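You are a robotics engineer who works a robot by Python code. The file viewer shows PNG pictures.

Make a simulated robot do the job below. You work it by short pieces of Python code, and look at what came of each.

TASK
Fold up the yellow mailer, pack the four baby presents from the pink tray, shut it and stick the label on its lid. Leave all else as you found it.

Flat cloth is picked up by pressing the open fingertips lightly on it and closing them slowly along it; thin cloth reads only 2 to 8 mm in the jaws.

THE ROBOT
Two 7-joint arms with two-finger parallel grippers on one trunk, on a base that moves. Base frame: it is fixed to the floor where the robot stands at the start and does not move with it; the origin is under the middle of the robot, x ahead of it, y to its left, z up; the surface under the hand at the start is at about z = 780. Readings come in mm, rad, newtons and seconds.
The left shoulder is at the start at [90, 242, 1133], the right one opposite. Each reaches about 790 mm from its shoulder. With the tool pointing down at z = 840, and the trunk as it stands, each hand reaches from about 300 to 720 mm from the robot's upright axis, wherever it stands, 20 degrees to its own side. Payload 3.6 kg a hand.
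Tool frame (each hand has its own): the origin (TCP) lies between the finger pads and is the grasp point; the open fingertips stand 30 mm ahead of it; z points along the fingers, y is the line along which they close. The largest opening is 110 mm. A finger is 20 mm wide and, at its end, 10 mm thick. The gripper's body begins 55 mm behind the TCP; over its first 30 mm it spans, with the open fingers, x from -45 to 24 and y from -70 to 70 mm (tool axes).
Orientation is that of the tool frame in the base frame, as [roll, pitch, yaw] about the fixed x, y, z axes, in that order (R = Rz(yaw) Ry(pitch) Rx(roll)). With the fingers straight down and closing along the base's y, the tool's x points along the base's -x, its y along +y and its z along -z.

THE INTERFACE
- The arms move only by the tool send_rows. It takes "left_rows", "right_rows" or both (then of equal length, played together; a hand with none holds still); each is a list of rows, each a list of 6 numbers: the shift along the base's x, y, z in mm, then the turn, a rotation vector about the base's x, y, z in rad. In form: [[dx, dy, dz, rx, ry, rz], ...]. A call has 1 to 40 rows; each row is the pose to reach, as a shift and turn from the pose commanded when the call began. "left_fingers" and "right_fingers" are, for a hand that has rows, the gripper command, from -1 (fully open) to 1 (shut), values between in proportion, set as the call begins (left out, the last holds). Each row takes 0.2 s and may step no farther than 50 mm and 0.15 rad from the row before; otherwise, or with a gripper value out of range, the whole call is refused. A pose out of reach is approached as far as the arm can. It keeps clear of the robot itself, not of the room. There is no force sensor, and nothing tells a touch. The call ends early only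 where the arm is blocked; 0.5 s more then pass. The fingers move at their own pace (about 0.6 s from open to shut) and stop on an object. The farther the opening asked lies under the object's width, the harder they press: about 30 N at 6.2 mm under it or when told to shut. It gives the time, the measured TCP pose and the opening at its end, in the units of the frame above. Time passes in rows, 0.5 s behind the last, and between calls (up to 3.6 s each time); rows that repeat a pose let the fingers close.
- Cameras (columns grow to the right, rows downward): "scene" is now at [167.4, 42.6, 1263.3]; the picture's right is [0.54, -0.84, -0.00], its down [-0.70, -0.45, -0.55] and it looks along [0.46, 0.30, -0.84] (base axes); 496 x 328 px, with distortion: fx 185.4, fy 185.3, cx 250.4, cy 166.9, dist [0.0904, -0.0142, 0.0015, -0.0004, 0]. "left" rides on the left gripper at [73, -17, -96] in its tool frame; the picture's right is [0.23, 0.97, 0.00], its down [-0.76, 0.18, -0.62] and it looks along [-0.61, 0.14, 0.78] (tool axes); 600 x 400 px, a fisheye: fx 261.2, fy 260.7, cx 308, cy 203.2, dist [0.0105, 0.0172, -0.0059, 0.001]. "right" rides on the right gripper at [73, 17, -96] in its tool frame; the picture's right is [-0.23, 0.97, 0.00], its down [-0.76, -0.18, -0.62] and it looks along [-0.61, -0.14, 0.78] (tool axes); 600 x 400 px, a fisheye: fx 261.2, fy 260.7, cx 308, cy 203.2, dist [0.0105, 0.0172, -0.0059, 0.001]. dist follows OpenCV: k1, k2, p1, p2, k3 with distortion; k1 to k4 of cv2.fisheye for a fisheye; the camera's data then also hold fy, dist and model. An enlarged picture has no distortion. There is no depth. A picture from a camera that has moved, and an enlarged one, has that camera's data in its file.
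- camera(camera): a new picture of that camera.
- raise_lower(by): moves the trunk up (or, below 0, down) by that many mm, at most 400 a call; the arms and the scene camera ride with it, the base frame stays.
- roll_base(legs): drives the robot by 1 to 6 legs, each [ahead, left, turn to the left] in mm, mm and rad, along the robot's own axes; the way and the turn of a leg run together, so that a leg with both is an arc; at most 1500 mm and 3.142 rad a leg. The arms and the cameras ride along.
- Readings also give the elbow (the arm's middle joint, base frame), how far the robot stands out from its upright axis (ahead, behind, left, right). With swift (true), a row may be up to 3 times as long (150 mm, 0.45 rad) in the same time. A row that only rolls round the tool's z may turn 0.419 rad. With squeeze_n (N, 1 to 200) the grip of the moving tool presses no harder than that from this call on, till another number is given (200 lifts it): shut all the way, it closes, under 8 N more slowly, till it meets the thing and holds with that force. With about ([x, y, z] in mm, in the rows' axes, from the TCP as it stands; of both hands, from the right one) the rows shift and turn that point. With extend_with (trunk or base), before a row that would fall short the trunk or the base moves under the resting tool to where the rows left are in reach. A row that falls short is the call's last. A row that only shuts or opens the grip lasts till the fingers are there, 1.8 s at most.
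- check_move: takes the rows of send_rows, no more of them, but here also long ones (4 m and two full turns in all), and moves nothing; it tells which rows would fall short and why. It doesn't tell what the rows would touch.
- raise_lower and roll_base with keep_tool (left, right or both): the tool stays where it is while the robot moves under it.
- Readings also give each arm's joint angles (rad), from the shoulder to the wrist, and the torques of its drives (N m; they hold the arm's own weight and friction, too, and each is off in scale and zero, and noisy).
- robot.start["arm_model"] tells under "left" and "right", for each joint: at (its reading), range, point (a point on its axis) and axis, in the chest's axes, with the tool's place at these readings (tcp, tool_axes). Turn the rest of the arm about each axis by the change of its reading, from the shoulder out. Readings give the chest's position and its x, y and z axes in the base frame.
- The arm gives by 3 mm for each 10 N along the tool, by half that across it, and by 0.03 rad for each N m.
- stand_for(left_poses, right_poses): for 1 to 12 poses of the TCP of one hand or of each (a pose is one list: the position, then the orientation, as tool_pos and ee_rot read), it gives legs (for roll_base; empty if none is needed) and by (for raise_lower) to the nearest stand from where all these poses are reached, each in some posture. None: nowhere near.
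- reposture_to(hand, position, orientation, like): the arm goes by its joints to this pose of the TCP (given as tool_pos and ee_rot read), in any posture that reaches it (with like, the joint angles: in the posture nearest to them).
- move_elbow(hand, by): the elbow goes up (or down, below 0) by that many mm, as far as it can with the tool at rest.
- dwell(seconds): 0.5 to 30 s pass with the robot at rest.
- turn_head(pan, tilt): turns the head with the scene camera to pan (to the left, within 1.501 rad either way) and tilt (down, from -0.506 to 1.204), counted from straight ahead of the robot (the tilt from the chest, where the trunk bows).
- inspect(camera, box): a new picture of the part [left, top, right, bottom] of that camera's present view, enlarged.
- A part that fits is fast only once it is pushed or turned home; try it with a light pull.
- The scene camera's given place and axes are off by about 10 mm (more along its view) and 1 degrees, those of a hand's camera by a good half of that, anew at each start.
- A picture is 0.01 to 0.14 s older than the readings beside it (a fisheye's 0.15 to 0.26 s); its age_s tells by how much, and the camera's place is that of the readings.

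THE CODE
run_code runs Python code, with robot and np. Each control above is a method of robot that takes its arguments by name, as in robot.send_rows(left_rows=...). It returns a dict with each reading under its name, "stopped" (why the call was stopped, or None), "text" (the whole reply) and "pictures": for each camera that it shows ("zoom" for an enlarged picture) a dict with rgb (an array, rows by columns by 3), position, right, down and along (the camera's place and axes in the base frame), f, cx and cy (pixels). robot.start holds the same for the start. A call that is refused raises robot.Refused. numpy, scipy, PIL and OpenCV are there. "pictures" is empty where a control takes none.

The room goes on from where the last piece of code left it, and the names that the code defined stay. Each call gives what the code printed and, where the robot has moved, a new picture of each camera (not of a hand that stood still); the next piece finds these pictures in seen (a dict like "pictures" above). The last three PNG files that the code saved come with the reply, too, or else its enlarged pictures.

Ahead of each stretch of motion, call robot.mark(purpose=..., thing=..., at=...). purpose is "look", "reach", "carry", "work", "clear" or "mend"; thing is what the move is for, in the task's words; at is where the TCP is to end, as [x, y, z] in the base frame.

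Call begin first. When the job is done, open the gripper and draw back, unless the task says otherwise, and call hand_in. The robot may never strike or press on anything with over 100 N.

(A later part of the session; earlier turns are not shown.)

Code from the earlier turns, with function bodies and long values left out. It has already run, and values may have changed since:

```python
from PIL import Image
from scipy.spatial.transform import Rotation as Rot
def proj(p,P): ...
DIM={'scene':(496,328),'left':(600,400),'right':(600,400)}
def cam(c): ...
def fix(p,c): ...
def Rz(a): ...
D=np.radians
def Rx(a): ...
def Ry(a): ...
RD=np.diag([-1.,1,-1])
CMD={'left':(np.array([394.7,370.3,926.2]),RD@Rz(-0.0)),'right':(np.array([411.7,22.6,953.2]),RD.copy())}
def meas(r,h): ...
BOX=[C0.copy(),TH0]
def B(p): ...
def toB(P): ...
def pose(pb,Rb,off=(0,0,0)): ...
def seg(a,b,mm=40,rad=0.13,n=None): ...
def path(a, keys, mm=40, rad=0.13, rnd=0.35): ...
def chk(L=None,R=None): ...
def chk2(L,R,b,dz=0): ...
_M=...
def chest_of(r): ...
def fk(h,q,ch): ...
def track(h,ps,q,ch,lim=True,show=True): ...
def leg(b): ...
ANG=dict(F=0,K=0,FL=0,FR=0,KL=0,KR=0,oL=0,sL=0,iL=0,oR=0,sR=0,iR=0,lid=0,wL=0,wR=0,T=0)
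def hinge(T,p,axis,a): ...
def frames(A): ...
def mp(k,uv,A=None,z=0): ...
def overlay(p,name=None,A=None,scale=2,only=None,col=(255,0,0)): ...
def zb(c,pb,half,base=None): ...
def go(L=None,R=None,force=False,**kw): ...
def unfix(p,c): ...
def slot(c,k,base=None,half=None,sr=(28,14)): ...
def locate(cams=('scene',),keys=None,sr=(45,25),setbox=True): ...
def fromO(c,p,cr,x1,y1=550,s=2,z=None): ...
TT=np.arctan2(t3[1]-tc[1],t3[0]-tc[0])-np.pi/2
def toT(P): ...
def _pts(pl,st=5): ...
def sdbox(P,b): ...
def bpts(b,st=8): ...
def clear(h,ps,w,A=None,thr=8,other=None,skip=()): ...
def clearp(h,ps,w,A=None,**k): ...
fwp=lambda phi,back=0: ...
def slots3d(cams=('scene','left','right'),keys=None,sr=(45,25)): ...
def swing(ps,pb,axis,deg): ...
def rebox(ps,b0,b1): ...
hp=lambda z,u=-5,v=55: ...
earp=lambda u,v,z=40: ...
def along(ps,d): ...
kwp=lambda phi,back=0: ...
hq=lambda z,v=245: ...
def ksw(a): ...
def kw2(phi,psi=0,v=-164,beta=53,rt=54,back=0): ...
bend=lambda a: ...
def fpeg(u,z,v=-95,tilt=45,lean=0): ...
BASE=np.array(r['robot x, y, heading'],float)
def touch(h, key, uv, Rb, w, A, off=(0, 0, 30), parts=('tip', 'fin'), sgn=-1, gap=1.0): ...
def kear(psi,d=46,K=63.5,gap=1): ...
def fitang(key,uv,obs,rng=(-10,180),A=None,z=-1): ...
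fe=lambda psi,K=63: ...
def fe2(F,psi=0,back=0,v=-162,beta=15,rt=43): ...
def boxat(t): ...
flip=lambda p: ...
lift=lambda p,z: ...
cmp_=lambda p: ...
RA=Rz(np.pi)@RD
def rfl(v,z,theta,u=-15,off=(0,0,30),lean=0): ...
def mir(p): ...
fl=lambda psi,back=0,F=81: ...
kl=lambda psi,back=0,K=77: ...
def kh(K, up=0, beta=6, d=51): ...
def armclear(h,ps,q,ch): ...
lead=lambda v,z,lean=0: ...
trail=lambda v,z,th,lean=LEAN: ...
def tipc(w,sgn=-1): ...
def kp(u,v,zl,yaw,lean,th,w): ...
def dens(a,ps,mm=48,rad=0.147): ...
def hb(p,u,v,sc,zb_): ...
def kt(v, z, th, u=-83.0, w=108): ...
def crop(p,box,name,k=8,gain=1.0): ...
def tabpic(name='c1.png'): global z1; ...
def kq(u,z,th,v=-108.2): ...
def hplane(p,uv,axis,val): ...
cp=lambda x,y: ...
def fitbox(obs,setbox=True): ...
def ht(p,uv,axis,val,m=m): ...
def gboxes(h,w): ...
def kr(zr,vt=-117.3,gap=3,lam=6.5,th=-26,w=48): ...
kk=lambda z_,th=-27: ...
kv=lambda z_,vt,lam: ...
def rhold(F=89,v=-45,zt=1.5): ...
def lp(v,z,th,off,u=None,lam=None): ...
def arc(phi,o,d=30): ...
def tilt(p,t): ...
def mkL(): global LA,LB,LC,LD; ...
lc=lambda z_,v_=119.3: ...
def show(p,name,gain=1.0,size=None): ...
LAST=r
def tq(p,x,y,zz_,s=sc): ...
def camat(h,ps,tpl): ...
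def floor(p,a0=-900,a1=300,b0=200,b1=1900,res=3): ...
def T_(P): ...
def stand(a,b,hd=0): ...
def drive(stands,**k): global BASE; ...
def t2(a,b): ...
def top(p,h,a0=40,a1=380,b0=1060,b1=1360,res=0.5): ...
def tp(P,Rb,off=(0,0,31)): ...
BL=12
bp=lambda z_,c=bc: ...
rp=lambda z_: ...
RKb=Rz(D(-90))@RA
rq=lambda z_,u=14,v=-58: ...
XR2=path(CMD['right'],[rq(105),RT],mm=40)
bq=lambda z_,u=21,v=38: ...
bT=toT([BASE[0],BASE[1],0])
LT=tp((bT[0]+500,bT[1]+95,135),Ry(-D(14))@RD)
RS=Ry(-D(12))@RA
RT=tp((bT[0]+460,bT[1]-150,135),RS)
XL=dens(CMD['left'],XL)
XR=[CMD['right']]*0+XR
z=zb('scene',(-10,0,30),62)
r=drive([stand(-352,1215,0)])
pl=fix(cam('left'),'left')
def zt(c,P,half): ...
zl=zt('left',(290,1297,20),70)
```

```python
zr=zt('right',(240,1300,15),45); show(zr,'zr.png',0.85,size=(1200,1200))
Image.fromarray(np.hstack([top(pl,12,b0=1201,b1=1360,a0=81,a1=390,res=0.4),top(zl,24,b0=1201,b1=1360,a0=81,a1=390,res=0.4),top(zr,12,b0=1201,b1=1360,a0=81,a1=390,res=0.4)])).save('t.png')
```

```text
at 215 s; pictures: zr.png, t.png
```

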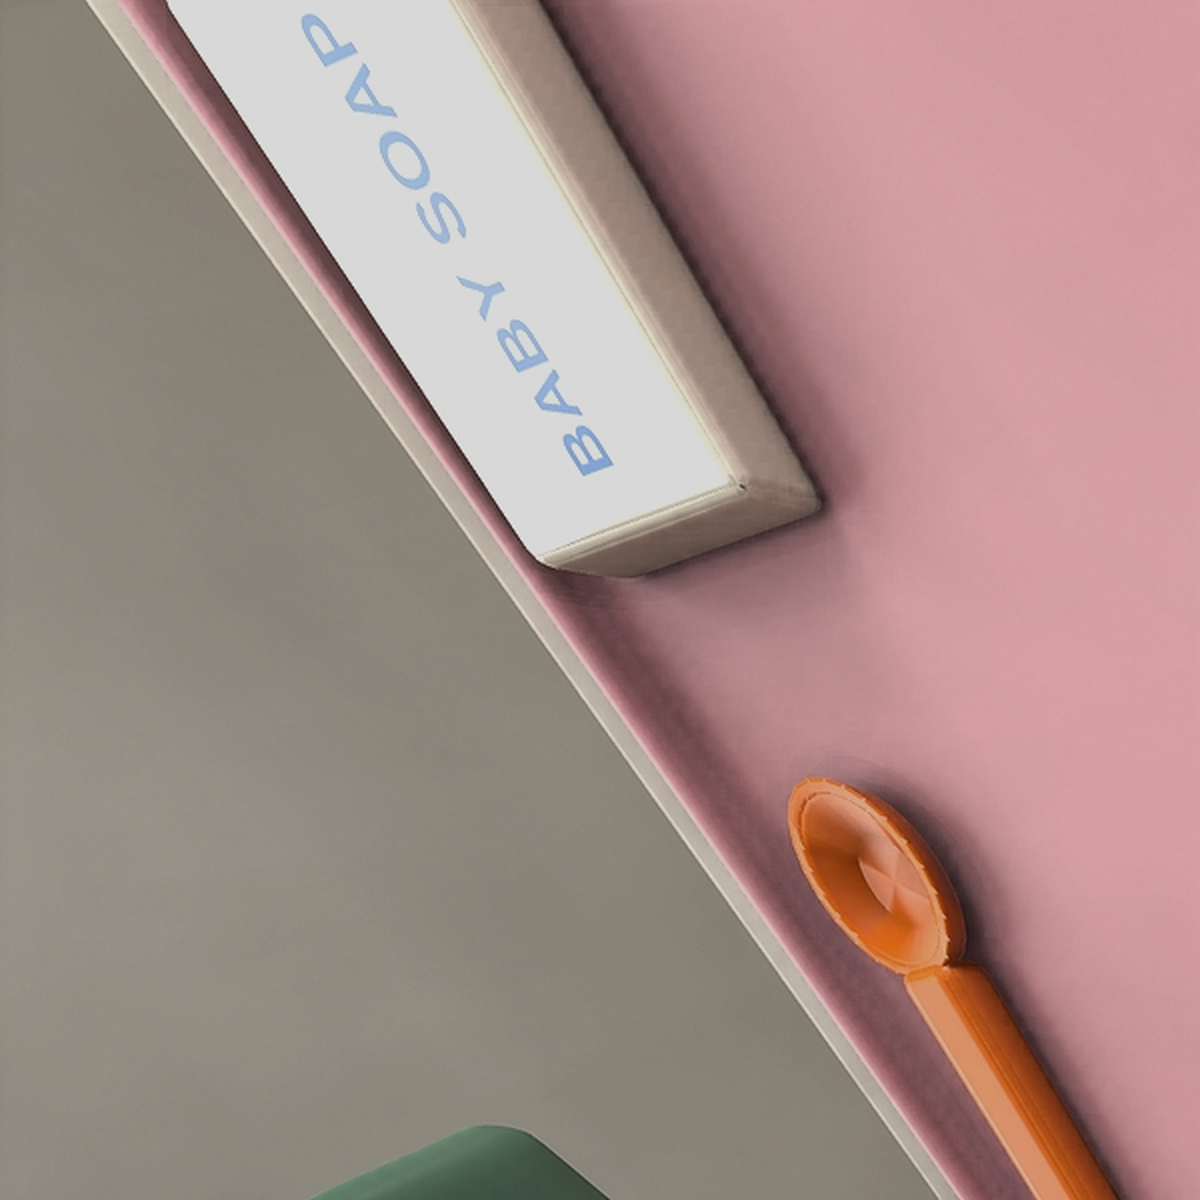

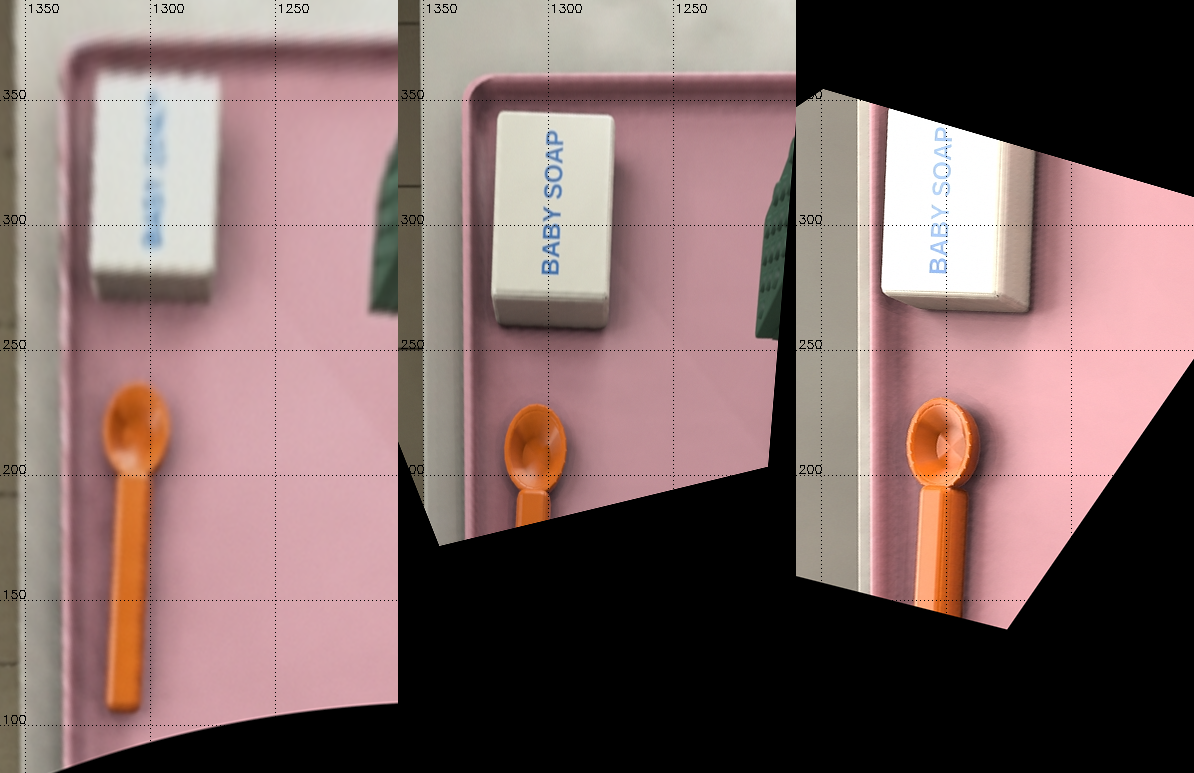

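```python
SL_=10
sp=lambda z_,b_=1290:tp((307,b_,z_),Rz(D(-2))@Ry(-D(SL_))@RD)
XL=path(CMD['left'],[sp(75),sp(30)],mm=40)+[sp(17.5)]
chk(L=XL+[sp(8,1287)])
robot.mark(purpose='reach',thing='baby soap',at=sp(8)[0].round().tolist())
r=go(L=XL,lw=74); print(toT(meas(r,'left')[0]+meas(r,'left')[1][:,2]*31))
show(zt('left',(300,1295,20),90),'zl.png',1.1)
```

```text
every row is in reach
left tcpB [  59.8 1103.3   46.7] errB [-0.8 -0.4  0.7] rot [-0.004  0.002  0.003] w 74.3 q [ 1.58  0.19 -1.69  1.01  1.79 -1.46  1.3 ] elb [ 107. 1370. 1086.]
[ 306.06191376 1289.63194397   18.19822583]
at 217 s; pictures: scene, left, zl.png
```

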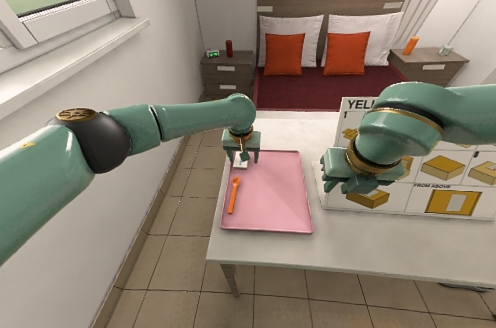

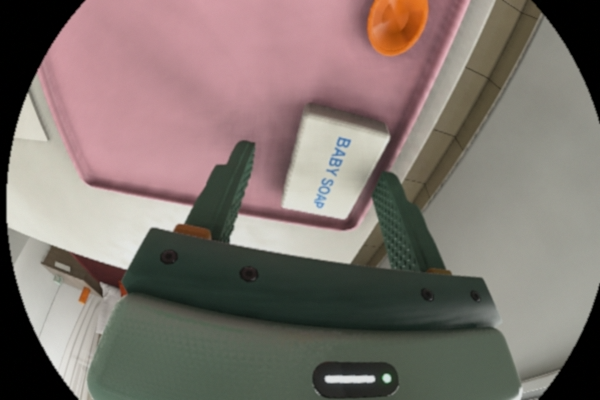

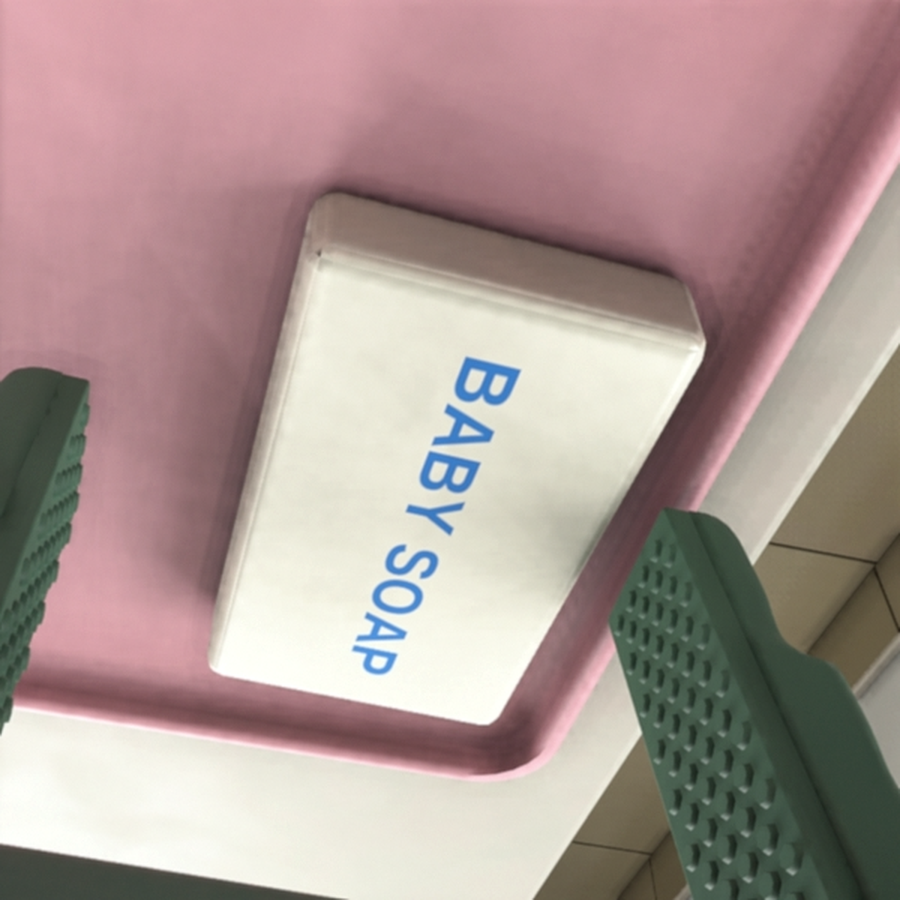

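```python
r=go(L=[sp(17.5,1287),sp(13,1286),sp(8.5,1286)],lw=53,quiet=True)
robot.mark(purpose='carry',thing='baby soap',at=B((20,45,60)).round().tolist())
r=go(L=[CMD['left']],lw=0); print(toT(meas(r,'left')[0]+meas(r,'left')[1][:,2]*31))
LT=tp((165,1510,135),Ry(-D(SL_))@RD)
RS=Rz(D(-2.3))@Ry(-D(12))@RA
np_=lambda z_,b_=1307.5:tp((184,b_,z_),RS)
XL=path(CMD['left'],[lift(CMD['left'],85),LT],mm=40)
XR=[CMD['right']]*4+path(CMD['right'],[np_(105),np_(32)],mm=40)
for i in range(max(len(XL),len(XR))):
    a_,b_=XL[min(i,len(XL)-1)],XR[min(i,len(XR)-1)]; print(i,toT(a_[0]).round(),toT(b_[0]).round(),[o for o in clear('right',b_,26,thr=25,other=(a_,48)) if o[0] in('card','hand')])
r=chk(L=XL,R=XR+[np_(7)])
```

```text
left tcpB [  58.1 1098.9   38. ] errB [-2.9 -0.8  1. ] rot [-0.    -0.003  0.001] w 46.9 q [ 1.56  0.17 -1.69  1.    1.76 -1.45  1.3 ] elb [ 108. 1364. 1074.]
[ 304.16613959 1285.46109291    9.53041814]
0 [ 302. 1286.   77.] [ 111. 1063.  166.] []
1 [ 299. 1290.  115.] [ 111. 1063.  166.] []
2 [ 281. 1319.  130.] [ 111. 1063.  166.] []
3 [ 261. 1351.  136.] [ 111. 1063.  166.] []
4 [ 241. 1382.  142.] [ 121. 1097.  161.] []
5 [ 220. 1414.  148.] [ 130. 1131.  157.] []
6 [ 200. 1446.  154.] [ 139. 1165.  153.] []
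7 [ 180. 1478.  160.] [ 148. 1199.  149.] []
8 [ 160. 1510.  166.] [ 157. 1233.  145.] []
9 [ 160. 1510.  166.] [ 167. 1267.  140.] []
10 [ 160. 1510.  166.] [ 175. 1300.  131.] []
11 [ 160. 1510.  166.] [ 178. 1308.   98.] []
12 [ 160. 1510.  166.] [ 178. 1308.   62.] []
every row is in reach
at 219 s; pictures: scene, left
```

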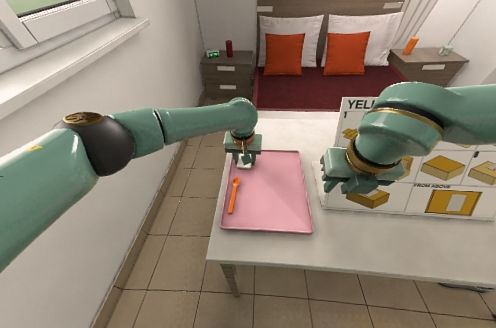

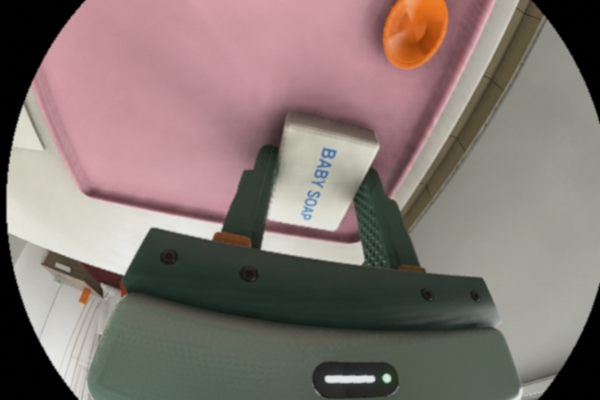

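```python
robot.mark(purpose='reach',thing='baby spoon',at=np_(7)[0].round().tolist())
r=go(L=XL,R=XR,rw=23); print(toT(meas(r,'right')[0]+meas(r,'right')[1][:,2]*31),toT(r['left_elbow']).round())
zr=zt('right',(170,1312,12),100); show(zr,'zr.png',0.9)
Image.fromarray(top(zr,12,b0=1271,b1=1345,a0=101,a1=245,res=0.2)).save('t.png')
```

```text
left tcpB [-101.7 1309.3  162. ] errB [-1.  -0.4 -1.5] rot [0.001 0.004 0.001] w 46.9 q [ 1.84  1.09 -1.7   2.02  1.95 -1.69  1.48] elb [ -75. 1572. 1154.]
right tcpB [ -65.3 1109.7   57.3] errB [-0.8 -0.2 -3. ] rot [ 0.002  0.005 -0.005] w 23.2 q [ 1.7  -0.15 -1.9   1.22 -2.15  1.45  1.04] elb [ 187.  936. 1112.]
[ 183.0366876  1307.41397975   28.98981757] [ -68. 1724.  374.]
at 222 s; pictures: scene, right, left, zr.png, t.png
```

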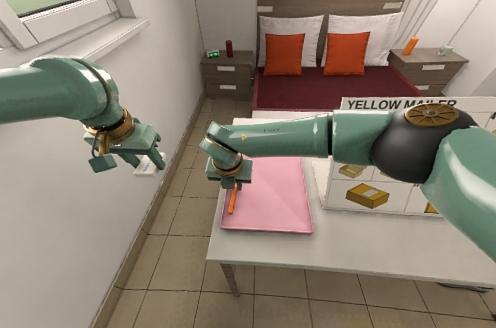

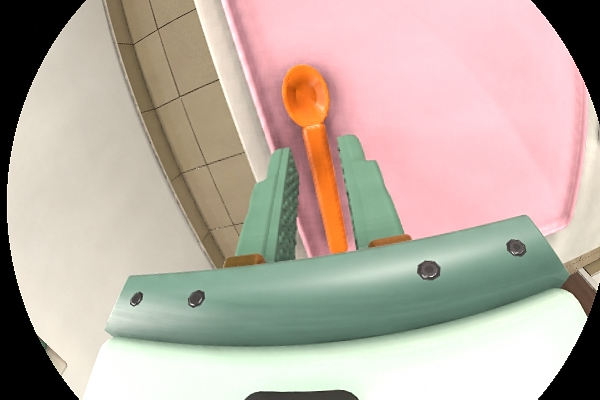

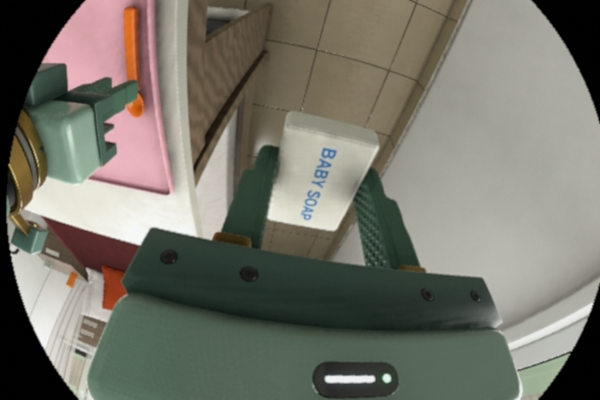

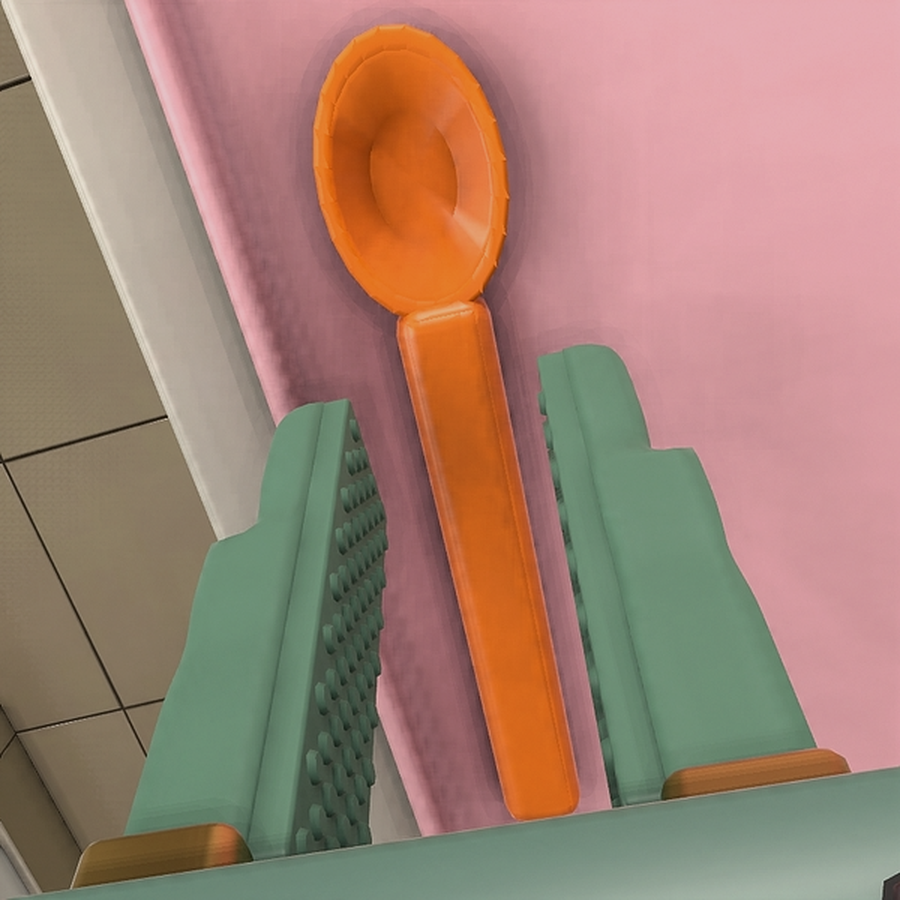

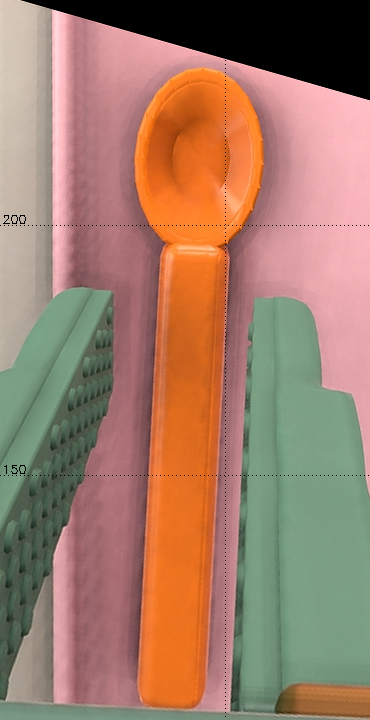

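```python
np_=lambda z_:tp((182,1306.3,z_),RS)
r=go(R=[np_(19),np_(9)],quiet=True); print(toT(meas(r,'right')[0]+meas(r,'right')[1][:,2]*31))
robot.mark(purpose='carry',thing='baby spoon and soap',at=B((-45,-45,40)).round().tolist())
r=go(R=[CMD['right']],rw=0); SPZ=toT(meas(r,'right')[0]+meas(r,'right')[1][:,2]*31)[2]
RSb=Rz(D(-96))@Ry(-D(12))@RA
RT=tp((108,1125,125),RSb); LT2=tp((150,1390,135),Ry(-D(SL_))@RD)
XR=path(CMD['right'],[np_(70),RT],mm=40,rad=0.145); XR=dens(CMD['right'],XR); XL=[CMD['left']]*4+seg(CMD['left'],LT2,n=len(XR)-4)
print(len(XR))
for i in range(max(len(XL),len(XR))):
    a_,b_=XL[min(i,len(XL)-1)],XR[min(i,len(XR)-1)]; o=[o for o in clear('right',b_,14,thr=30,other=(a_,48)) if o[0] in('card','hand')]
    if o: print(i,toT(b_[0]).round(),o)
r=chk(L=XL,R=XR)
```

```text
[ 181.67951423 1306.06757144    8.58345866]
right tcpB [ -66.1 1108.4   37.1] errB [ 0.3 -0.1 -0.2] rot [ 0.001  0.006 -0.001] w 12.7 q [ 1.66 -0.16 -1.92  1.2  -2.17  1.42  1.05] elb [ 186.  938. 1103.]
13
every row is in reach
at 223 s; pictures: scene, right
```

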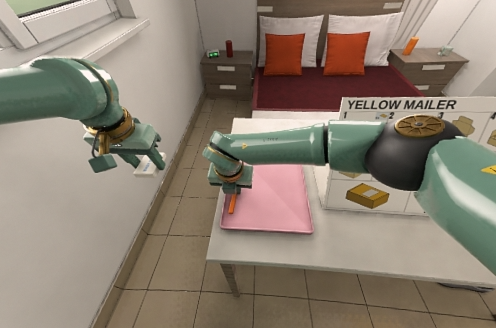

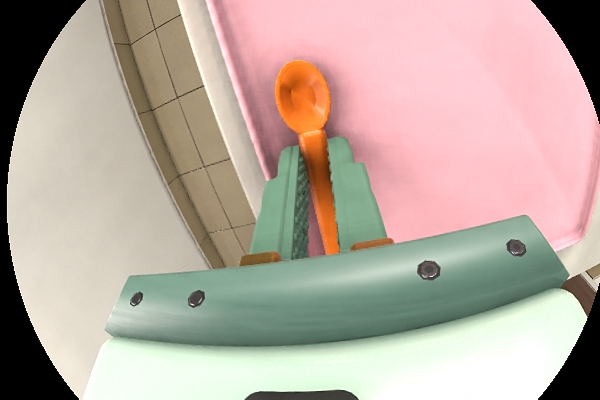

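```python
r=go(L=XL,R=XR)
def wing(psi,al,back=0,K=87,beta=45,rg=104,dg=44,lid=None):
    # left-hand pose on the left wing's outer corner; al = lid's angle above level
    A=dict(ANG,K=K,lid=180-K-al,wL=psi); F=frames(A)['wL']; b=D(beta)
    z=-np.array([np.cos(b),np.sin(b),0]); x=np.array([np.sin(b),-np.cos(b),0]); Rf=np.stack([x,np.cross(z,x),z],1)
    return pose(F[0]+F[1]@(np.array([158+rg,112.5+dg,-1])-back*z),F[1]@Rf,(0,0,31))
def vblock(al,dl,th,w,K=90,v=-30,T=100):
    # right hand over the lid's front edge; the front pad's tip edge touches the tuck dl from its crease
    A=dict(ANG,K=K,lid=180-K-al,T=T); P=mp('T',(312.5+dl,v),A,z=-2)
    return pose(P,Rz(D(-90))@Rx(D(th))@RA,(0,w/2,31)),A
WL=[wing(0,96,50),wing(0,96)]+[wing(p_,96) for p_ in np.linspace(0,93,7)[1:]]+[wing(93,a_,K=k_) for a_,k_ in((85,89),(70,90),(55,90),(42,90))]+[wing(93,42,45,K=90)]
WR=[mir(p_) for p_ in WL]
VB=[vblock(42,62,0,70,T=0)[0],vblock(42,42,0,70,T=88)[0],vblock(25,42,17,60,T=110)[0],pose((-75,-30,80),Rz(D(-90))@RA,(0,0,31))]
for p_ in WL: print(toB(p_[0]).round(),toB(p_[0]-p_[1][:,2]*190).round())
for ub in(-520,-545,-570):
    P=B((ub,0,0)); b_=(P[0],P[1],BOX[1]); print(ub,toT(P).round(),chk2(WL,WR[:-1]+VB[:1],b_)[:400])
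```

```text
left tcpB [-105.6 1189.2  163.5] errB [-0.9  0.4  0. ] rot [0.003 0.004 0.001] w 46.9 q [ 1.87  0.78 -1.73  2.05  1.95 -1.7   1.84] elb [   9. 1524. 1162.]
right tcpB [-117.   927.7  152.8] errB [ 0.1 -0.4 -0.5] rot [ 0.003  0.002 -0.002] w 12.7 q [ 1.85  0.36 -1.74  1.82 -2.19  1.99  2.45] elb [ 211.  786. 1162.]
[100. 214. 238.] [114. 348. 372.]
[ 96. 178. 203.] [110. 313. 337.]
[ 79. 176. 205.] [ 57. 305. 342.]
[ 63. 169. 207.] [  8. 284. 348.]
[ 49. 158. 208.] [-34. 250. 352.]
[ 38. 143. 209.] [-66. 207. 355.]
[ 32. 127. 210.] [-84. 156. 357.]
[ 31. 109. 210.] [-89. 102. 358.]
[  4. 109. 198.] [-142.  102.  320.]
[-26. 109. 174.] [-198.  102.  254.]
[-47. 109. 143.] [-234.  102.  176.]
[-59. 109. 113.] [-248.  102.  104.]
[-104.  107.  111.] [-293.  100.  101.]
-520 [-377.  244.    2.] left hand would fall short: row 5, 6, 7, 8 (row 5: joint 3, 7 at its end (1 is at the shoulder); short by 4.0 mm and 0.052 rad; another posture of the arm reaches the last pose; with extend_with the robot looks for a place from which the rows are in reach)
right hand would fall short: row 1, 2, 3, 10, 11, 12, 13 (row 1: joint 6, 7 at its end (1 is at the shoulder); short by 76.0 mm and 1.03 rad; a
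-545 [-402.  246.    2.] left hand would fall short: row 6, 7, 8 (row 6: joint 3, 7 at its end (1 is at the shoulder); short by 19.0 mm and 0.297 rad; another posture of the arm reaches the last pose; with extend_with the robot looks for a place from which the rows are in reach)
right hand would fall short: row 1, 2, 3, 4, 5, 6, 7, 8, 9, 10, 11, 12, 13 (row 1: joint 5, 6, 7 at its end (1 is at the shoulder); short by 67.0
-570 [-427.  248.    2.] left hand would fall short: row 1, 6, 7, 8 (row 1: the arm is stretched; short by 4.0 mm and 0.035 rad; another posture of the arm reaches the last pose; with extend_with the robot looks for a place from which the rows are in reach)
right hand would fall short: row 1, 2, 3, 4, 5, 6, 7, 8, 9, 10, 11, 12, 13 (row 1: joint 7 at its end (1 is at the shoulder); short by 71.0 mm and 0.785 rad; another p
at 226 s; pictures: scene, right, left
```

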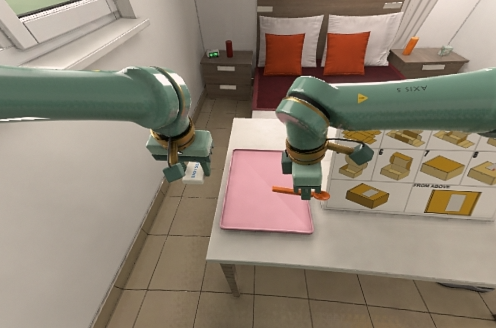

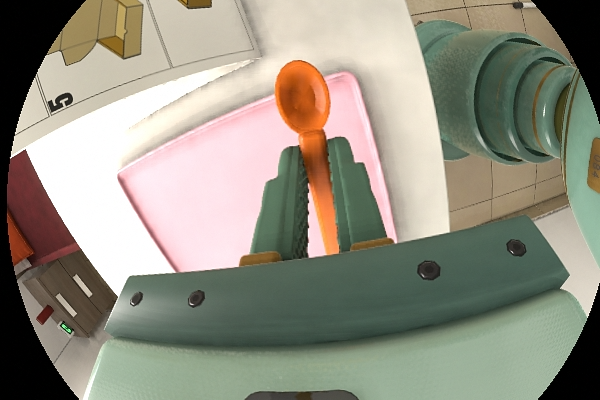

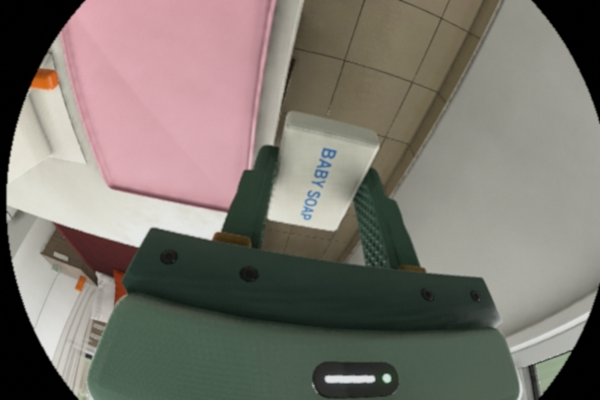

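```python
def bstand(u,v=0,dh=0):
    P=B((u,v,0)); return (P[0],P[1],BOX[1]+D(dh))
def ride(p,b):
    Rr=Rz(b[2]-BASE[2]); return (np.r_[b[0],b[1],0]+Rr@(p[0]-np.r_[BASE[:2],0]),Rr@p[1])
def chride(b):
    c=chest_of(LAST); return ride(c,b)
b=bstand(-520); print('table',toT([b[0],b[1],0]).round(), np.degrees(b[2]-TT))
for h in ('left','right'): print(h,toB(ride(CMD[h],b)[0]).round())
Rsp=Rz(D(-90))@Ry(D(-12))@RA; Rso=Ry(D(-10))@RD
o=(0,0,31)
def planL(beta,fl,rg=104,dg=44):
    f=flip if fl else (lambda p:p)
    W=lambda psi,al,back=0,K=87: f(wing(psi,al,back,K,beta,rg,dg))
    return [pose((10,45,130),Rso,o),pose((20,45,20),Rso,o),pose((10,60,130),Rso,o),W(0,96,60),W(0,96),W(45,96),W(93,90),W(93,66,0,89),W(93,42,0,90),W(93,42,70,90)]
def planR(beta,fl,rg=104,dg=44):
    f=flip if fl else (lambda p:p)
    W=lambda psi,al,back=0,K=87: mir(f(wing(psi,al,back,K,beta,rg,dg)))
    mid=pose((-30,-200,200),RA,o)
    return [pose((-45,-45,130),Rsp,o),pose((-45,-45,5),Rsp,o),pose((-45,-60,130),Rsp,o),mid,W(0,96,60),W(0,96),W(45,96),W(93,90),W(93,66,0,89),W(93,42,0,90),W(93,42,70,90)]
ch=chride(b)
for beta in (25,45):
    print('L flipped beta',beta); track('left',planL(beta,True),LAST['left_joint angles'],ch)
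print('R'); track('right',planR(45,False),LAST['right_joint angles'],ch)
print(_M['left']['rng'],_M['right']['rng'])
```

```text
table [-377.  244. -780.] -5.205676780237796
left [-46. 179. 164.]
right [-73. -81. 153.]
L flipped beta 25
0 [ 1.83  0.32 -1.7   1.64  1.98 -1.7   1.85] err 0.0 elbow [ 294.  422. 1160.] wrist [ 430.  169. 1129.]
1 [ 1.61  0.28 -1.75  1.51  1.71 -1.53  1.75] err 0.0 elbow [ 294.  410. 1089.] wrist [ 440.  170. 1019.]
2 [ 1.83  0.37 -1.7   1.67  1.97 -1.7   1.84] err 0.0 elbow [ 289.  435. 1159.] wrist [ 428.  183. 1129.]
3 [ 1.73  0.48 -1.2   0.94  2.52 -2.15 -0.28] err 0.0 elbow [ 272.  469. 1145.] wrist [ 548.  416. 1216.]
4 [ 1.62  0.48 -1.18  1.04  2.39 -2.01 -0.32] err 0.0 elbow [ 271.  468. 1111.] wrist [ 545.  390. 1162.]
5 [ 1.67  0.68 -1.34  1.62  2.02 -1.65  0.65] err 0.0 elbow [ 235.  520. 1124.] wrist [ 455.  338. 1172.]
6 [ 1.86  0.53 -1.62  1.86  1.77 -1.77  1.95] err 0.0 elbow [ 263.  482. 1168.] wrist [ 396.  225. 1164.]
7 [ 1.76  0.58 -1.8   2.27  1.21 -1.93  2.46] err 0.0 elbow [ 257.  493. 1136.] wrist [ 283.  210. 1082.]
8 [ 1.49  0.5  -2.05  2.3   0.68 -2.35  2.87] err 0.0 elbow [ 255.  473. 1052.] wrist [213. 201. 961.]
9 [ 1.19  0.51 -1.86  2.49  0.79 -2.8   2.93] err 0.0 elbow [218. 471. 981.] wrist [147. 191. 982.]
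L flipped beta 45
0 [ 1.83  0.32 -1.7   1.64  1.98 -1.7   1.85] err 0.0 elbow [ 294.  422. 1160.] wrist [ 430.  169. 1129.]
1 [ 1.61  0.28 -1.75  1.51  1.71 -1.53  1.75] err 0.0 elbow [ 294.  410. 1089.] wrist [ 440.  170. 1019.]
2 [ 1.83  0.37 -1.7   1.67  1.97 -1.7   1.84] err 0.0 elbow [ 289.  435. 1159.] wrist [ 428.  183. 1129.]
3 [ 1.58  0.61 -1.07  0.94  2.65 -1.98 -0.51] err 0.0 elbow [ 247.  503. 1107.] wrist [ 532.  495. 1161.]
4 [ 1.49  0.57 -1.07  1.04  2.52 -1.82 -0.54] err 0.0 elbow [ 249.  494. 1080.] wrist [ 533.  452. 1118.]
5 [ 1.47  0.88 -1.22  1.87  1.71 -1.21  0.53] err 0.0 elbow [ 183.  562. 1089.] wrist [ 401.  376. 1133.]
6 [ 1.59  0.57 -1.46  2.1   1.33 -2.    2.17] err 0.0 elbow [ 255.  491. 1098.] wrist [ 335.  214. 1120.]
7 [ 1.39  0.58 -1.71  2.31  0.72 -2.23  2.5 ] err 0.0 elbow [ 237.  490. 1038.] wrist [ 244.  202. 1016.]
8 [ 1.2   0.5  -1.99  2.11  0.12 -2.38  2.77] err 0.0 elbow [219. 470. 980.] wrist [204. 197. 885.]
9 [ 1.01  0.5  -1.99  2.22  0.05 -2.59  2.77] err 0.0 elbow [185. 464. 938.] wrist [135. 185. 882.]
R
0 [ 1.87  0.2  -1.75  1.61 -2.16  1.98  2.31] err 0.0 elbow [ 376. -160. 1170.] wrist [ 419.  123. 1128.]
1 [ 1.62  0.16 -1.83  1.5  -2.29  1.79  2.4 ] err 0.0 elbow [ 373. -149. 1090.] wrist [ 419.  123. 1003.]
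2 [ 1.87  0.25 -1.75  1.65 -2.16  1.98  2.31] err 0.0 elbow [ 376. -175. 1171.] wrist [ 421.  108. 1128.]
3 [ 2.13  0.75 -1.85  1.84 -1.88  1.78  0.48] err 0.0 elbow [ 321. -328. 1222.] wrist [ 460.  -75. 1203.]
4 [ 1.81  0.66 -1.6   0.94 -1.3   1.76 -1.82] err 0.0 elbow [ 348. -299. 1153.] wrist [ 624. -210. 1161.]
5 [ 1.72  0.63 -1.57  1.04 -1.28  1.58 -1.7 ] err 0.0 elbow [ 352. -291. 1130.] wrist [ 614. -168. 1118.]
6 [ 1.84  0.92 -1.7   1.87 -1.86  0.91 -0.02] err 0.0 elbow [ 305. -367. 1155.] wrist [ 467. -128. 1133.]
7 [ 1.94  0.56 -1.85  2.11 -2.84  1.7   1.23] err 0.0 elbow [ 357. -271. 1184.] wrist [ 361.   11. 1120.]
8 [ 2.47 -0.23 -2.55  2.29 -2.84  1.61  2.4 ] err 0.148 elbow [ 294.  -48. 1318.] wrist [ 263.   39. 1044.]
9 [ 2.37 -0.38 -2.55  2.22 -2.84  1.93  2.4 ] err 0.441 elbow [ 291.   -5. 1285.] wrist [ 242.   62. 1007.]
10 [ 2.37 -0.38 -2.55  2.35 -2.84  1.99  2.48] err 0.491 elbow [ 291.   -5. 1285.] wrist [ 216.   36. 1008.]
[[-1.15192  2.96706]
 [-0.40143  2.56563]
 [-2.56563  2.56563]
 [ 0.03491  2.51327]
 [-2.86234  2.86234]
 [-2.86234  2.86234]
 [-3.00197  3.00197]] [[-1.15192  2.96706]
 [-0.40143  2.56563]
 [-2.56563  2.56563]
 [ 0.03491  2.51327]
 [-2.86234  2.86234]
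 [-2.86234  2.86234]
 [-3.00197  3.00197]]
at 226 s; pictures: none, as the robot has not moved
```

```python
def planR(beta,fl,rg=108,dg=46,aend=46):
    f=flip if fl else (lambda p:p)
    W=lambda psi,al,back=0,K=87: mir(f(wing(psi,al,back,K,beta,rg,dg)))
    mid=pose((-30,-200,200),RA,o)
    return [pose((-45,-45,130),Rsp,o),pose((-45,-45,5),Rsp,o),pose((-45,-60,130),Rsp,o),mid,W(0,96,50),W(0,96),W(30,96),W(60,96),W(93,92),W(93,80),W(93,68,0,89),W(93,56,0,89),W(93,aend,0,90),W(93,aend,40,90)]
def planL(beta,fl,rg=108,dg=46,aend=46):
    f=flip if fl else (lambda p:p)
    W=lambda psi,al,back=0,K=87: f(wing(psi,al,back,K,beta,rg,dg))
    return [pose((10,45,130),Rso,o),pose((20,45,20),Rso,o),pose((10,60,130),Rso,o),pose((0,170,200),Rz(D(-45))@RD,o),W(0,96,50),W(0,96),W(30,96),W(60,96),W(93,92),W(93,80),W(93,68,0,89),W(93,56,0,89),W(93,aend,0,90),W(93,aend,40,90)]
for u in (-520,-570):
  for beta in (5,15,25):
    print(u,beta,'R',chk2(None,planR(beta,False),bstand(u))[:600])
print(chk2(planL(25,True),None,bstand(-520)))
```

```text
-520 5 R right hand would fall short: row 5, 6, 7 (row 5: joint 5, 7 at its end (1 is at the shoulder); short by 34.0 mm and 1.187 rad; another posture of the arm reaches the last pose; with extend_with the robot looks for a place from which the rows are in reach)
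-520 15 R right hand would fall short: row 5, 6, 7, 13, 14 (row 5: joint 5, 6, 7 at its end (1 is at the shoulder); short by 29.0 mm and 1.047 rad; another posture of the arm reaches the last pose; with extend_with the robot looks for a place from which the rows are in reach)
-520 25 R right hand would fall short: row 5, 6, 7, 12, 13, 14 (row 5: joint 5, 6, 7 at its end (1 is at the shoulder); short by 25.0 mm and 0.925 rad; another posture of the arm reaches the last pose; with extend_with the robot looks for a place from which the rows are in reach)
-570 5 R right hand would fall short: row 5, 6, 7 (row 5: joint 7 at its end (1 is at the shoulder); short by 32.0 mm and 1.03 rad; another posture of the arm reaches the last pose; with extend_with the robot looks for a place from which the rows are in reach)
-570 15 R right hand would fall short: row 5, 6, 7, 13, 14 (row 5: the arm is stretched; short by 50.0 mm and 1.606 rad; another posture of the arm reaches the last pose; with extend_with the robot looks for a place from which the rows are in reach)
-570 25 R right hand would fall short: row 5, 6, 7, 12, 13, 14 (row 5: the arm is stretched; short by 62.0 mm and 2.164 rad; another posture of the arm reaches the last pose; with extend_with the robot looks for a place from which the rows are in reach)
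every row is in reach
at 226 s; pictures: scene
```

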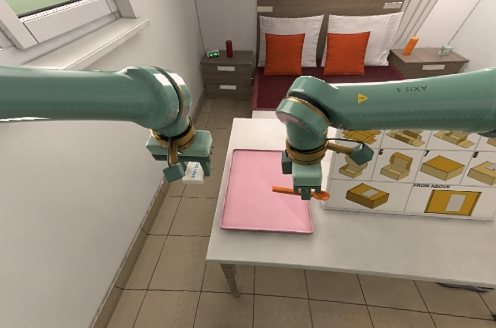

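```python
def rows(h,ps,c=None):
    c=c or CMD[h]; out=[]; prev=np.zeros(3)
    for p in ps:
        v=Rot.from_matrix(p[1]@c[1].T).as_rotvec(); n=np.linalg.norm(v)
        if n>1e-6:
            alt=v/n*(n-2*np.pi)
            if np.linalg.norm(alt-prev)<np.linalg.norm(v-prev): v=alt
        prev=v; out.append(list(map(float,np.r_[p[0]-c[0],v])))
    return out
for u in (-520,-570):
  for beta in (5,15,25):
    try: print(u,beta,'R',chk2(None,planR(beta,False),bstand(u))[:600])
    except Exception as e: print(e)
```

```text
-520 5 R every row is in reach
-520 15 R right hand would fall short: row 13, 14 (row 13: joint 3, 5 at its end (1 is at the shoulder); short by 21.0 mm and 0.157 rad; another posture of the arm reaches the last pose; with extend_with the robot looks for a place from which the rows are in reach)
-520 25 R right hand would fall short: row 12, 13, 14 (row 12: joint 3, 5 at its end (1 is at the shoulder); short by 16.0 mm and 0.105 rad; another posture of the arm reaches the last pose; with extend_with the robot looks for a place from which the rows are in reach)
-570 5 R right hand would fall short: row 5, 6 (row 5: the arm is stretched; short by 11.0 mm and 0.122 rad; another posture of the arm reaches the last pose; with extend_with the robot looks for a place from which the rows are in reach)
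-570 15 R right hand would fall short: row 5, 13, 14 (row 5: the arm is stretched; short by 7.0 mm and 0.07 rad; another posture of the arm reaches the last pose; with extend_with the robot looks for a place from which the rows are in reach)
-570 25 R right hand would fall short: row 5, 12, 13, 14 (row 5: the arm is stretched; short by 4.0 mm and 0.035 rad; another posture of the arm reaches the last pose; with extend_with the robot looks for a place from which the rows are in reach)
at 226 s; pictures: scene
```

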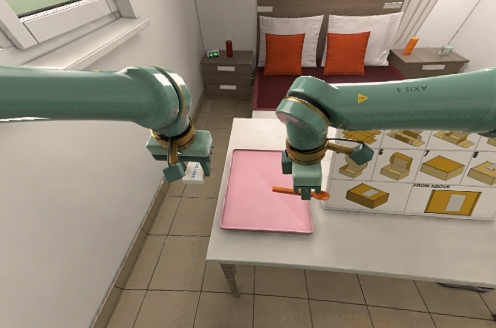

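```python
import re
def short(t): 
    return 'OK' if 'every row is in reach' in t else re.sub(r'\(1 is at the shoulder\)|; with extend_with.*|would fall short','',t)[:170]
for u in (-500,-540):
 for v in (60,130,200):
  for dz in (0,):
   for beta in (15,25):
    b=bstand(u,v)
    print(u,v,dz,beta,'R',short(chk2(None,planR(beta,False),b,dz)),'| L',short(chk2(planL(25,True),None,b,dz)))
```

```text
-500 60 0 15 R right hand : row 12, 13, 14 (row 12: joint 3, 5 at its end ; short by 10.0 mm and 0.07 rad; the last pose is in reach with the trunk moved by 50.0 mm | L left hand : row 1, 2, 3, 4, 14 (row 1: the arm would meet the other arm; short by 63.0 mm and 0.0 rad; the last pose is in reach with the trunk moved by 100.0 mm
-500 60 0 25 R right hand : row 12, 13, 14 (row 12: joint 3, 5 at its end ; short by 30.0 mm and 0.227 rad; the last pose is in reach with the trunk moved by 50.0 mm | L left hand : row 1, 2, 3, 4, 14 (row 1: the arm would meet the other arm; short by 63.0 mm and 0.0 rad; the last pose is in reach with the trunk moved by 100.0 mm
-500 130 0 15 R right hand : row 12, 13, 14 (row 12: joint 3, 5 at its end ; short by 16.0 mm and 0.105 rad; the last pose is in reach with the trunk moved by 100.0 mm | L left hand : row 1, 2, 3, 4, 5, 9, 10, 11, 12, 13, 14 (row 1: the arm would meet the other arm; short by 134.0 mm and 0.017 rad; the last pose is in reach with the trunk m
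-500 130 0 25 R right hand : row 11, 12, 13, 14 (row 11: joint 5 at its end ; short by 6.0 mm and 0.035 rad; the last pose is in reach with the trunk moved by 50.0 mm | L left hand : row 1, 2, 3, 4, 5, 9, 10, 11, 12, 13, 14 (row 1: the arm would meet the other arm; short by 134.0 mm and 0.017 rad; the last pose is in reach with the trunk m
-500 200 0 15 R right hand : row 12, 13, 14 (row 12: joint 5 at its end ; short by 12.0 mm and 0.087 rad; the last pose is in reach with the trunk moved by 50.0 mm | L left hand : row 1, 2, 3, 4, 5, 8, 9, 10, 11, 12, 13, 14 (row 1: the arm would meet the other arm; short by 207.0 mm and 0.017 rad; the last pose is in reach with the trun
-500 200 0 25 R right hand : row 12, 13, 14 (row 12: joint 3, 5 at its end ; short by 32.0 mm and 0.227 rad; the last pose is in reach with the trunk moved by 50.0 mm | L left hand : row 1, 2, 3, 4, 5, 8, 9, 10, 11, 12, 13, 14 (row 1: the arm would meet the other arm; short by 207.0 mm and 0.017 rad; the last pose is in reach with the trun
-540 60 0 15 R right hand : row 12, 13, 14 (row 12: joint 3, 5 at its end ; short by 6.0 mm and 0.035 rad; the last pose is in reach with the trunk moved by 50.0 mm | L left hand : row 1, 2, 3, 10, 11, 12, 13, 14 (row 1: the arm would meet the other arm; short by 50.0 mm and 0.0 rad; another posture of the arm reaches the last pose
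-540 60 0 25 R right hand : row 12, 13, 14 (row 12: joint 5 at its end ; short by 27.0 mm and 0.209 rad; another posture of the arm reaches the last pose | L left hand : row 1, 2, 3, 10, 11, 12, 13, 14 (row 1: the arm would meet the other arm; short by 50.0 mm and 0.0 rad; another posture of the arm reaches the last pose
-540 130 0 15 R right hand : row 12, 13, 14 (row 12: joint 5 at its end ; short by 11.0 mm and 0.07 rad; the last pose is in reach with the trunk moved by 50.0 mm | L left hand : row 1, 2, 3, 4, 9, 10, 11, 12, 13, 14 (row 1: the arm would meet the other arm; short by 127.0 mm and 0.017 rad; another posture of the arm reaches the last p
-540 130 0 25 R right hand : row 12, 13, 14 (row 12: joint 3, 5 at its end ; short by 31.0 mm and 0.227 rad; the last pose is in reach with the trunk moved by 50.0 mm | L left hand : row 1, 2, 3, 4, 9, 10, 11, 12, 13, 14 (row 1: the arm would meet the other arm; short by 127.0 mm and 0.017 rad; another posture of the arm reaches the last p
-540 200 0 15 R right hand : row 5, 12, 13, 14 (row 5: the arm is stretched; short by 7.0 mm and 0.07 rad; the last pose is in reach with the trunk moved by 50.0 mm | L left hand : row 1, 2, 3, 4, 5, 8, 9, 10, 11, 12, 13, 14 (row 1: the arm would meet the other arm; short by 203.0 mm and 0.017 rad; another posture of the arm reaches the 
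-540 200 0 25 R right hand : row 5, 6, 12, 13, 14 (row 5: the arm is stretched; short by 14.0 mm and 0.14 rad; the last pose is in reach with the trunk moved by 50.0 mm | L left hand : row 1, 2, 3, 4, 5, 8, 9, 10, 11, 12, 13, 14 (row 1: the arm would meet the other arm; short by 203.0 mm and 0.017 rad; another posture of the arm reaches the
at 226 s; pictures: scene
```

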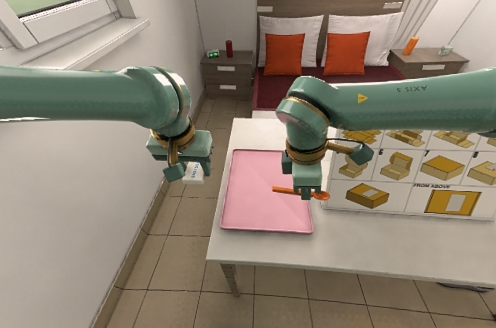

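```python
BETA,RG,DG=42,96,46
WL=lambda psi,al,back=0,K=87: flip(wing(psi,al,back,K,BETA,RG,DG))
Rp=Rz(D(-90))@Ry(D(40))@RA
def WR(psi,al,gap=0,K=87,r=100,d=50,back=0):
    # right hand, shut, its tip's corner on the right wing's outer face
    A=dict(ANG,K=K,lid=180-K-al,wR=psi); F=frames(A)['wR']; P=F[0]+F[1]@np.array([158+r,-112.5-d,-2-gap]); n=-F[1][:,2]
    C=np.array([[x,y,31] for x in(-10,10) for y in(-10.5,10.5)]); s=(C@Rp.T)@n
    mid=np.array([-10,0,31.]); P=P+n*((Rp@mid)@n-s.min())
    return along(pose(P,Rp,mid),-back)
def vb(al,T,th,w,v=-45,K=90):
    # both fingertips' inner edges touch: front one the tuck, rear one the lid
    from scipy.optimize import brentq
    def f(dl):
        p,A=vblock(al,dl,th,w,K,v,T); Q=toB(p[0]+p[1]@np.array([0,-w/2,31])); F=frames(A)['lid']; return (F[1].T@(Q-F[0]))[2]+2
    dl=brentq(f,0,150); return dl
for al,T,th in((48,105,0),(48,105,8),(48,110,8),(38,110,12),(28,110,17),(21,110,17),(21,110,20)):
    print(al,T,th,[round(vb(al,T,th,w),1) for w in(56,62,68)])
VB=lambda al,T,dl,th,w=64,v=-45: vblock(al,dl,th,w,90,v,T)[0]
b=bstand(-520)
L0=ride(CMD['left'],b)
Ls=[L0,L0,L0,pose((10,45,130),Rso,o),pose((20,45,20),Rso,o),pose((10,60,130),Rso,o),pose((0,210,200),Rz(D(-45))@RD,o),WL(0,96,50),WL(0,96),WL(45,96),WL(93,92),WL(93,70,0,89),WL(93,48,0,90)]
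Rs=[pose((-45,-45,130),Rsp,o),pose((-45,-45,5),Rsp,o),pose((-45,-60,130),Rsp,o),pose((-20,-230,170),Rp,o),pose((60,-230,190),Rp,o),WR(0,96,15,back=60),WR(0,96,15,back=60),WR(0,96,15),WR(0,96),WR(45,96),WR(95,92),WR(95,70,0,89),WR(95,48,0,90)]
Ls+=[Ls[-1]]*5+[WL(93,48,70,90),pose((-130,230,190),RD,o)]
Rs+=[pose((-40,-150,260),Rz(D(-90))@Ry(D(15))@RA,o),lift(VB(48,0,55,8),15),VB(48,50,55,8),VB(48,80,55,8),VB(48,105,50,8),VB(48,105,50,8),VB(48,105,50,8),VB(35,110,48,13),VB(21,110,46,18),pose((-90,-45,80),Rz(D(-90))@RA,o)]
for u in(-490,-520,-550):
    b=bstand(u); Ls[:3]=[ride(CMD['left'],b)]*3
    print(u,chk2(Ls,Rs,b))
b=bstand(-520); ch=chride(b)
track('right',Rs,LAST['right_joint angles'],ch)
```

```text
48 105 0 [41.8, 46.4, 51.0]
48 105 8 [46.8, 51.9, 57.1]
48 110 8 [48.0, 53.3, 58.6]
38 110 12 [44.2, 49.1, 54.0]
28 110 17 [40.7, 45.2, 49.7]
21 110 17 [35.3, 39.2, 43.1]
21 110 20 [37.7, 41.9, 46.0]
-490 left hand would fall short: row 19, 20, 21, 22, 23 (row 19: the arm would meet the robot's body; short by 30.0 mm and 0.0 rad; another posture of the arm reaches the last pose; with extend_with the robot looks for a place from which the rows are in reach)
-520 left hand would fall short: row 20, 21, 22, 23 (row 20: the arm would meet the robot's body; short by 154.0 mm and 1.466 rad; another posture of the arm reaches the last pose; with extend_with the robot looks for a place from which the rows are in reach)
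-550 left hand would fall short: row 20, 21, 22, 23 (row 20: joint 4 at its end (1 is at the shoulder); short by 122.0 mm and 1.152 rad; another posture of the arm reaches the last pose; with extend_with the robot looks for a place from which the rows are in reach)
0 [ 1.87  0.2  -1.75  1.61 -2.16  1.98  2.31] err 0.0 elbow [ 376. -160. 1170.] wrist [ 419.  123. 1128.]
1 [ 1.62  0.16 -1.83  1.5  -2.29  1.79  2.4 ] err 0.0 elbow [ 373. -149. 1090.] wrist [ 419.  123. 1003.]
2 [ 1.87  0.25 -1.75  1.65 -2.16  1.98  2.31] err 0.0 elbow [ 376. -175. 1171.] wrist [ 421.  108. 1128.]
3 [ 1.49  1.12 -1.29  1.72 -1.51  1.49  1.65] err 0.0 elbow [ 257. -412. 1107.] wrist [ 492. -244. 1121.]
4 [ 1.61  0.88 -1.33  1.31 -1.56  1.66  1.46] err 0.0 elbow [ 311. -358. 1116.] wrist [ 572. -233. 1141.]
5 [ 1.72  0.62 -1.38  0.9  -1.59  1.79  1.29] err 0.0 elbow [ 353. -289. 1137.] wrist [ 628. -205. 1165.]
6 [ 1.72  0.62 -1.38  0.9  -1.59  1.79  1.29] err 0.0 elbow [ 353. -289. 1137.] wrist [ 628. -205. 1165.]
7 [ 1.62  0.58 -1.35  0.96 -1.58  1.65  1.39] err 0.0 elbow [ 356. -277. 1110.] wrist [ 623. -166. 1119.]
8 [ 1.61  0.64 -1.34  1.08 -1.58  1.62  1.46] err 0.0 elbow [ 348. -295. 1108.] wrist [ 608. -168. 1121.]
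9 [ 1.57  0.76 -1.31  1.36 -1.59  1.54  1.64] err 0.0 elbow [ 330. -329. 1102.] wrist [ 567. -165. 1125.]
10 [ 1.54  0.76 -1.3   1.54 -1.62  1.44  1.84] err 0.0 elbow [ 329. -328. 1096.] wrist [ 534. -125. 1124.]
11 [ 1.46  0.85 -1.29  1.72 -1.65  1.35  1.94] err 0.0 elbow [ 311. -351. 1082.] wrist [ 497. -130. 1099.]
12 [ 1.37  0.89 -1.31  1.81 -1.68  1.25  1.99] err 0.0 elbow [ 297. -363. 1066.] wrist [ 473. -133. 1063.]
13 [ 1.94  0.79 -1.44  1.83 -1.86  1.89  2.06] err 0.0 elbow [ 325. -335. 1188.] wrist [ 451.  -83. 1255.]
14 [ 2.05  0.35 -1.57  1.71 -2.06  1.96  2.29] err 0.0 elbow [ 362. -209. 1228.] wrist [ 411.   75. 1254.]
15 [ 1.94  0.38 -1.6   1.84 -2.14  1.88  2.43] err 0.0 elbow [ 369. -216. 1194.] wrist [ 392.   73. 1197.]
16 [ 1.88  0.37 -1.63  1.82 -2.18  1.83  2.44] err 0.0 elbow [ 372. -214. 1177.] wrist [ 400.   74. 1169.]
17 [ 1.86  0.36 -1.64  1.75 -2.19  1.8   2.4 ] err 0.0 elbow [ 373. -209. 1169.] wrist [ 419.   76. 1156.]
18 [ 1.86  0.36 -1.64  1.75 -2.19  1.8   2.4 ] err 0.0 elbow [ 373. -209. 1169.] wrist [ 419.   76. 1156.]
19 [ 1.86  0.36 -1.64  1.75 -2.19  1.8   2.4 ] err 0.0 elbow [ 373. -209. 1169.] wrist [ 419.   76. 1156.]
20 [ 1.81  0.38 -1.68  1.86 -2.32  1.75  2.54] err 0.0 elbow [ 374. -215. 1154.] wrist [ 391.   73. 1125.]
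21 [ 1.76  0.38 -1.74  1.95 -2.47  1.7   2.67] err 0.0 elbow [ 374. -216. 1137.] wrist [ 366.   69. 1089.]
22 [ 1.7   0.38 -1.69  1.89 -2.21  1.75  2.55] err 0.0 elbow [ 373. -216. 1119.] wrist [ 380.   71. 1083.]
at 226 s; pictures: scene
```

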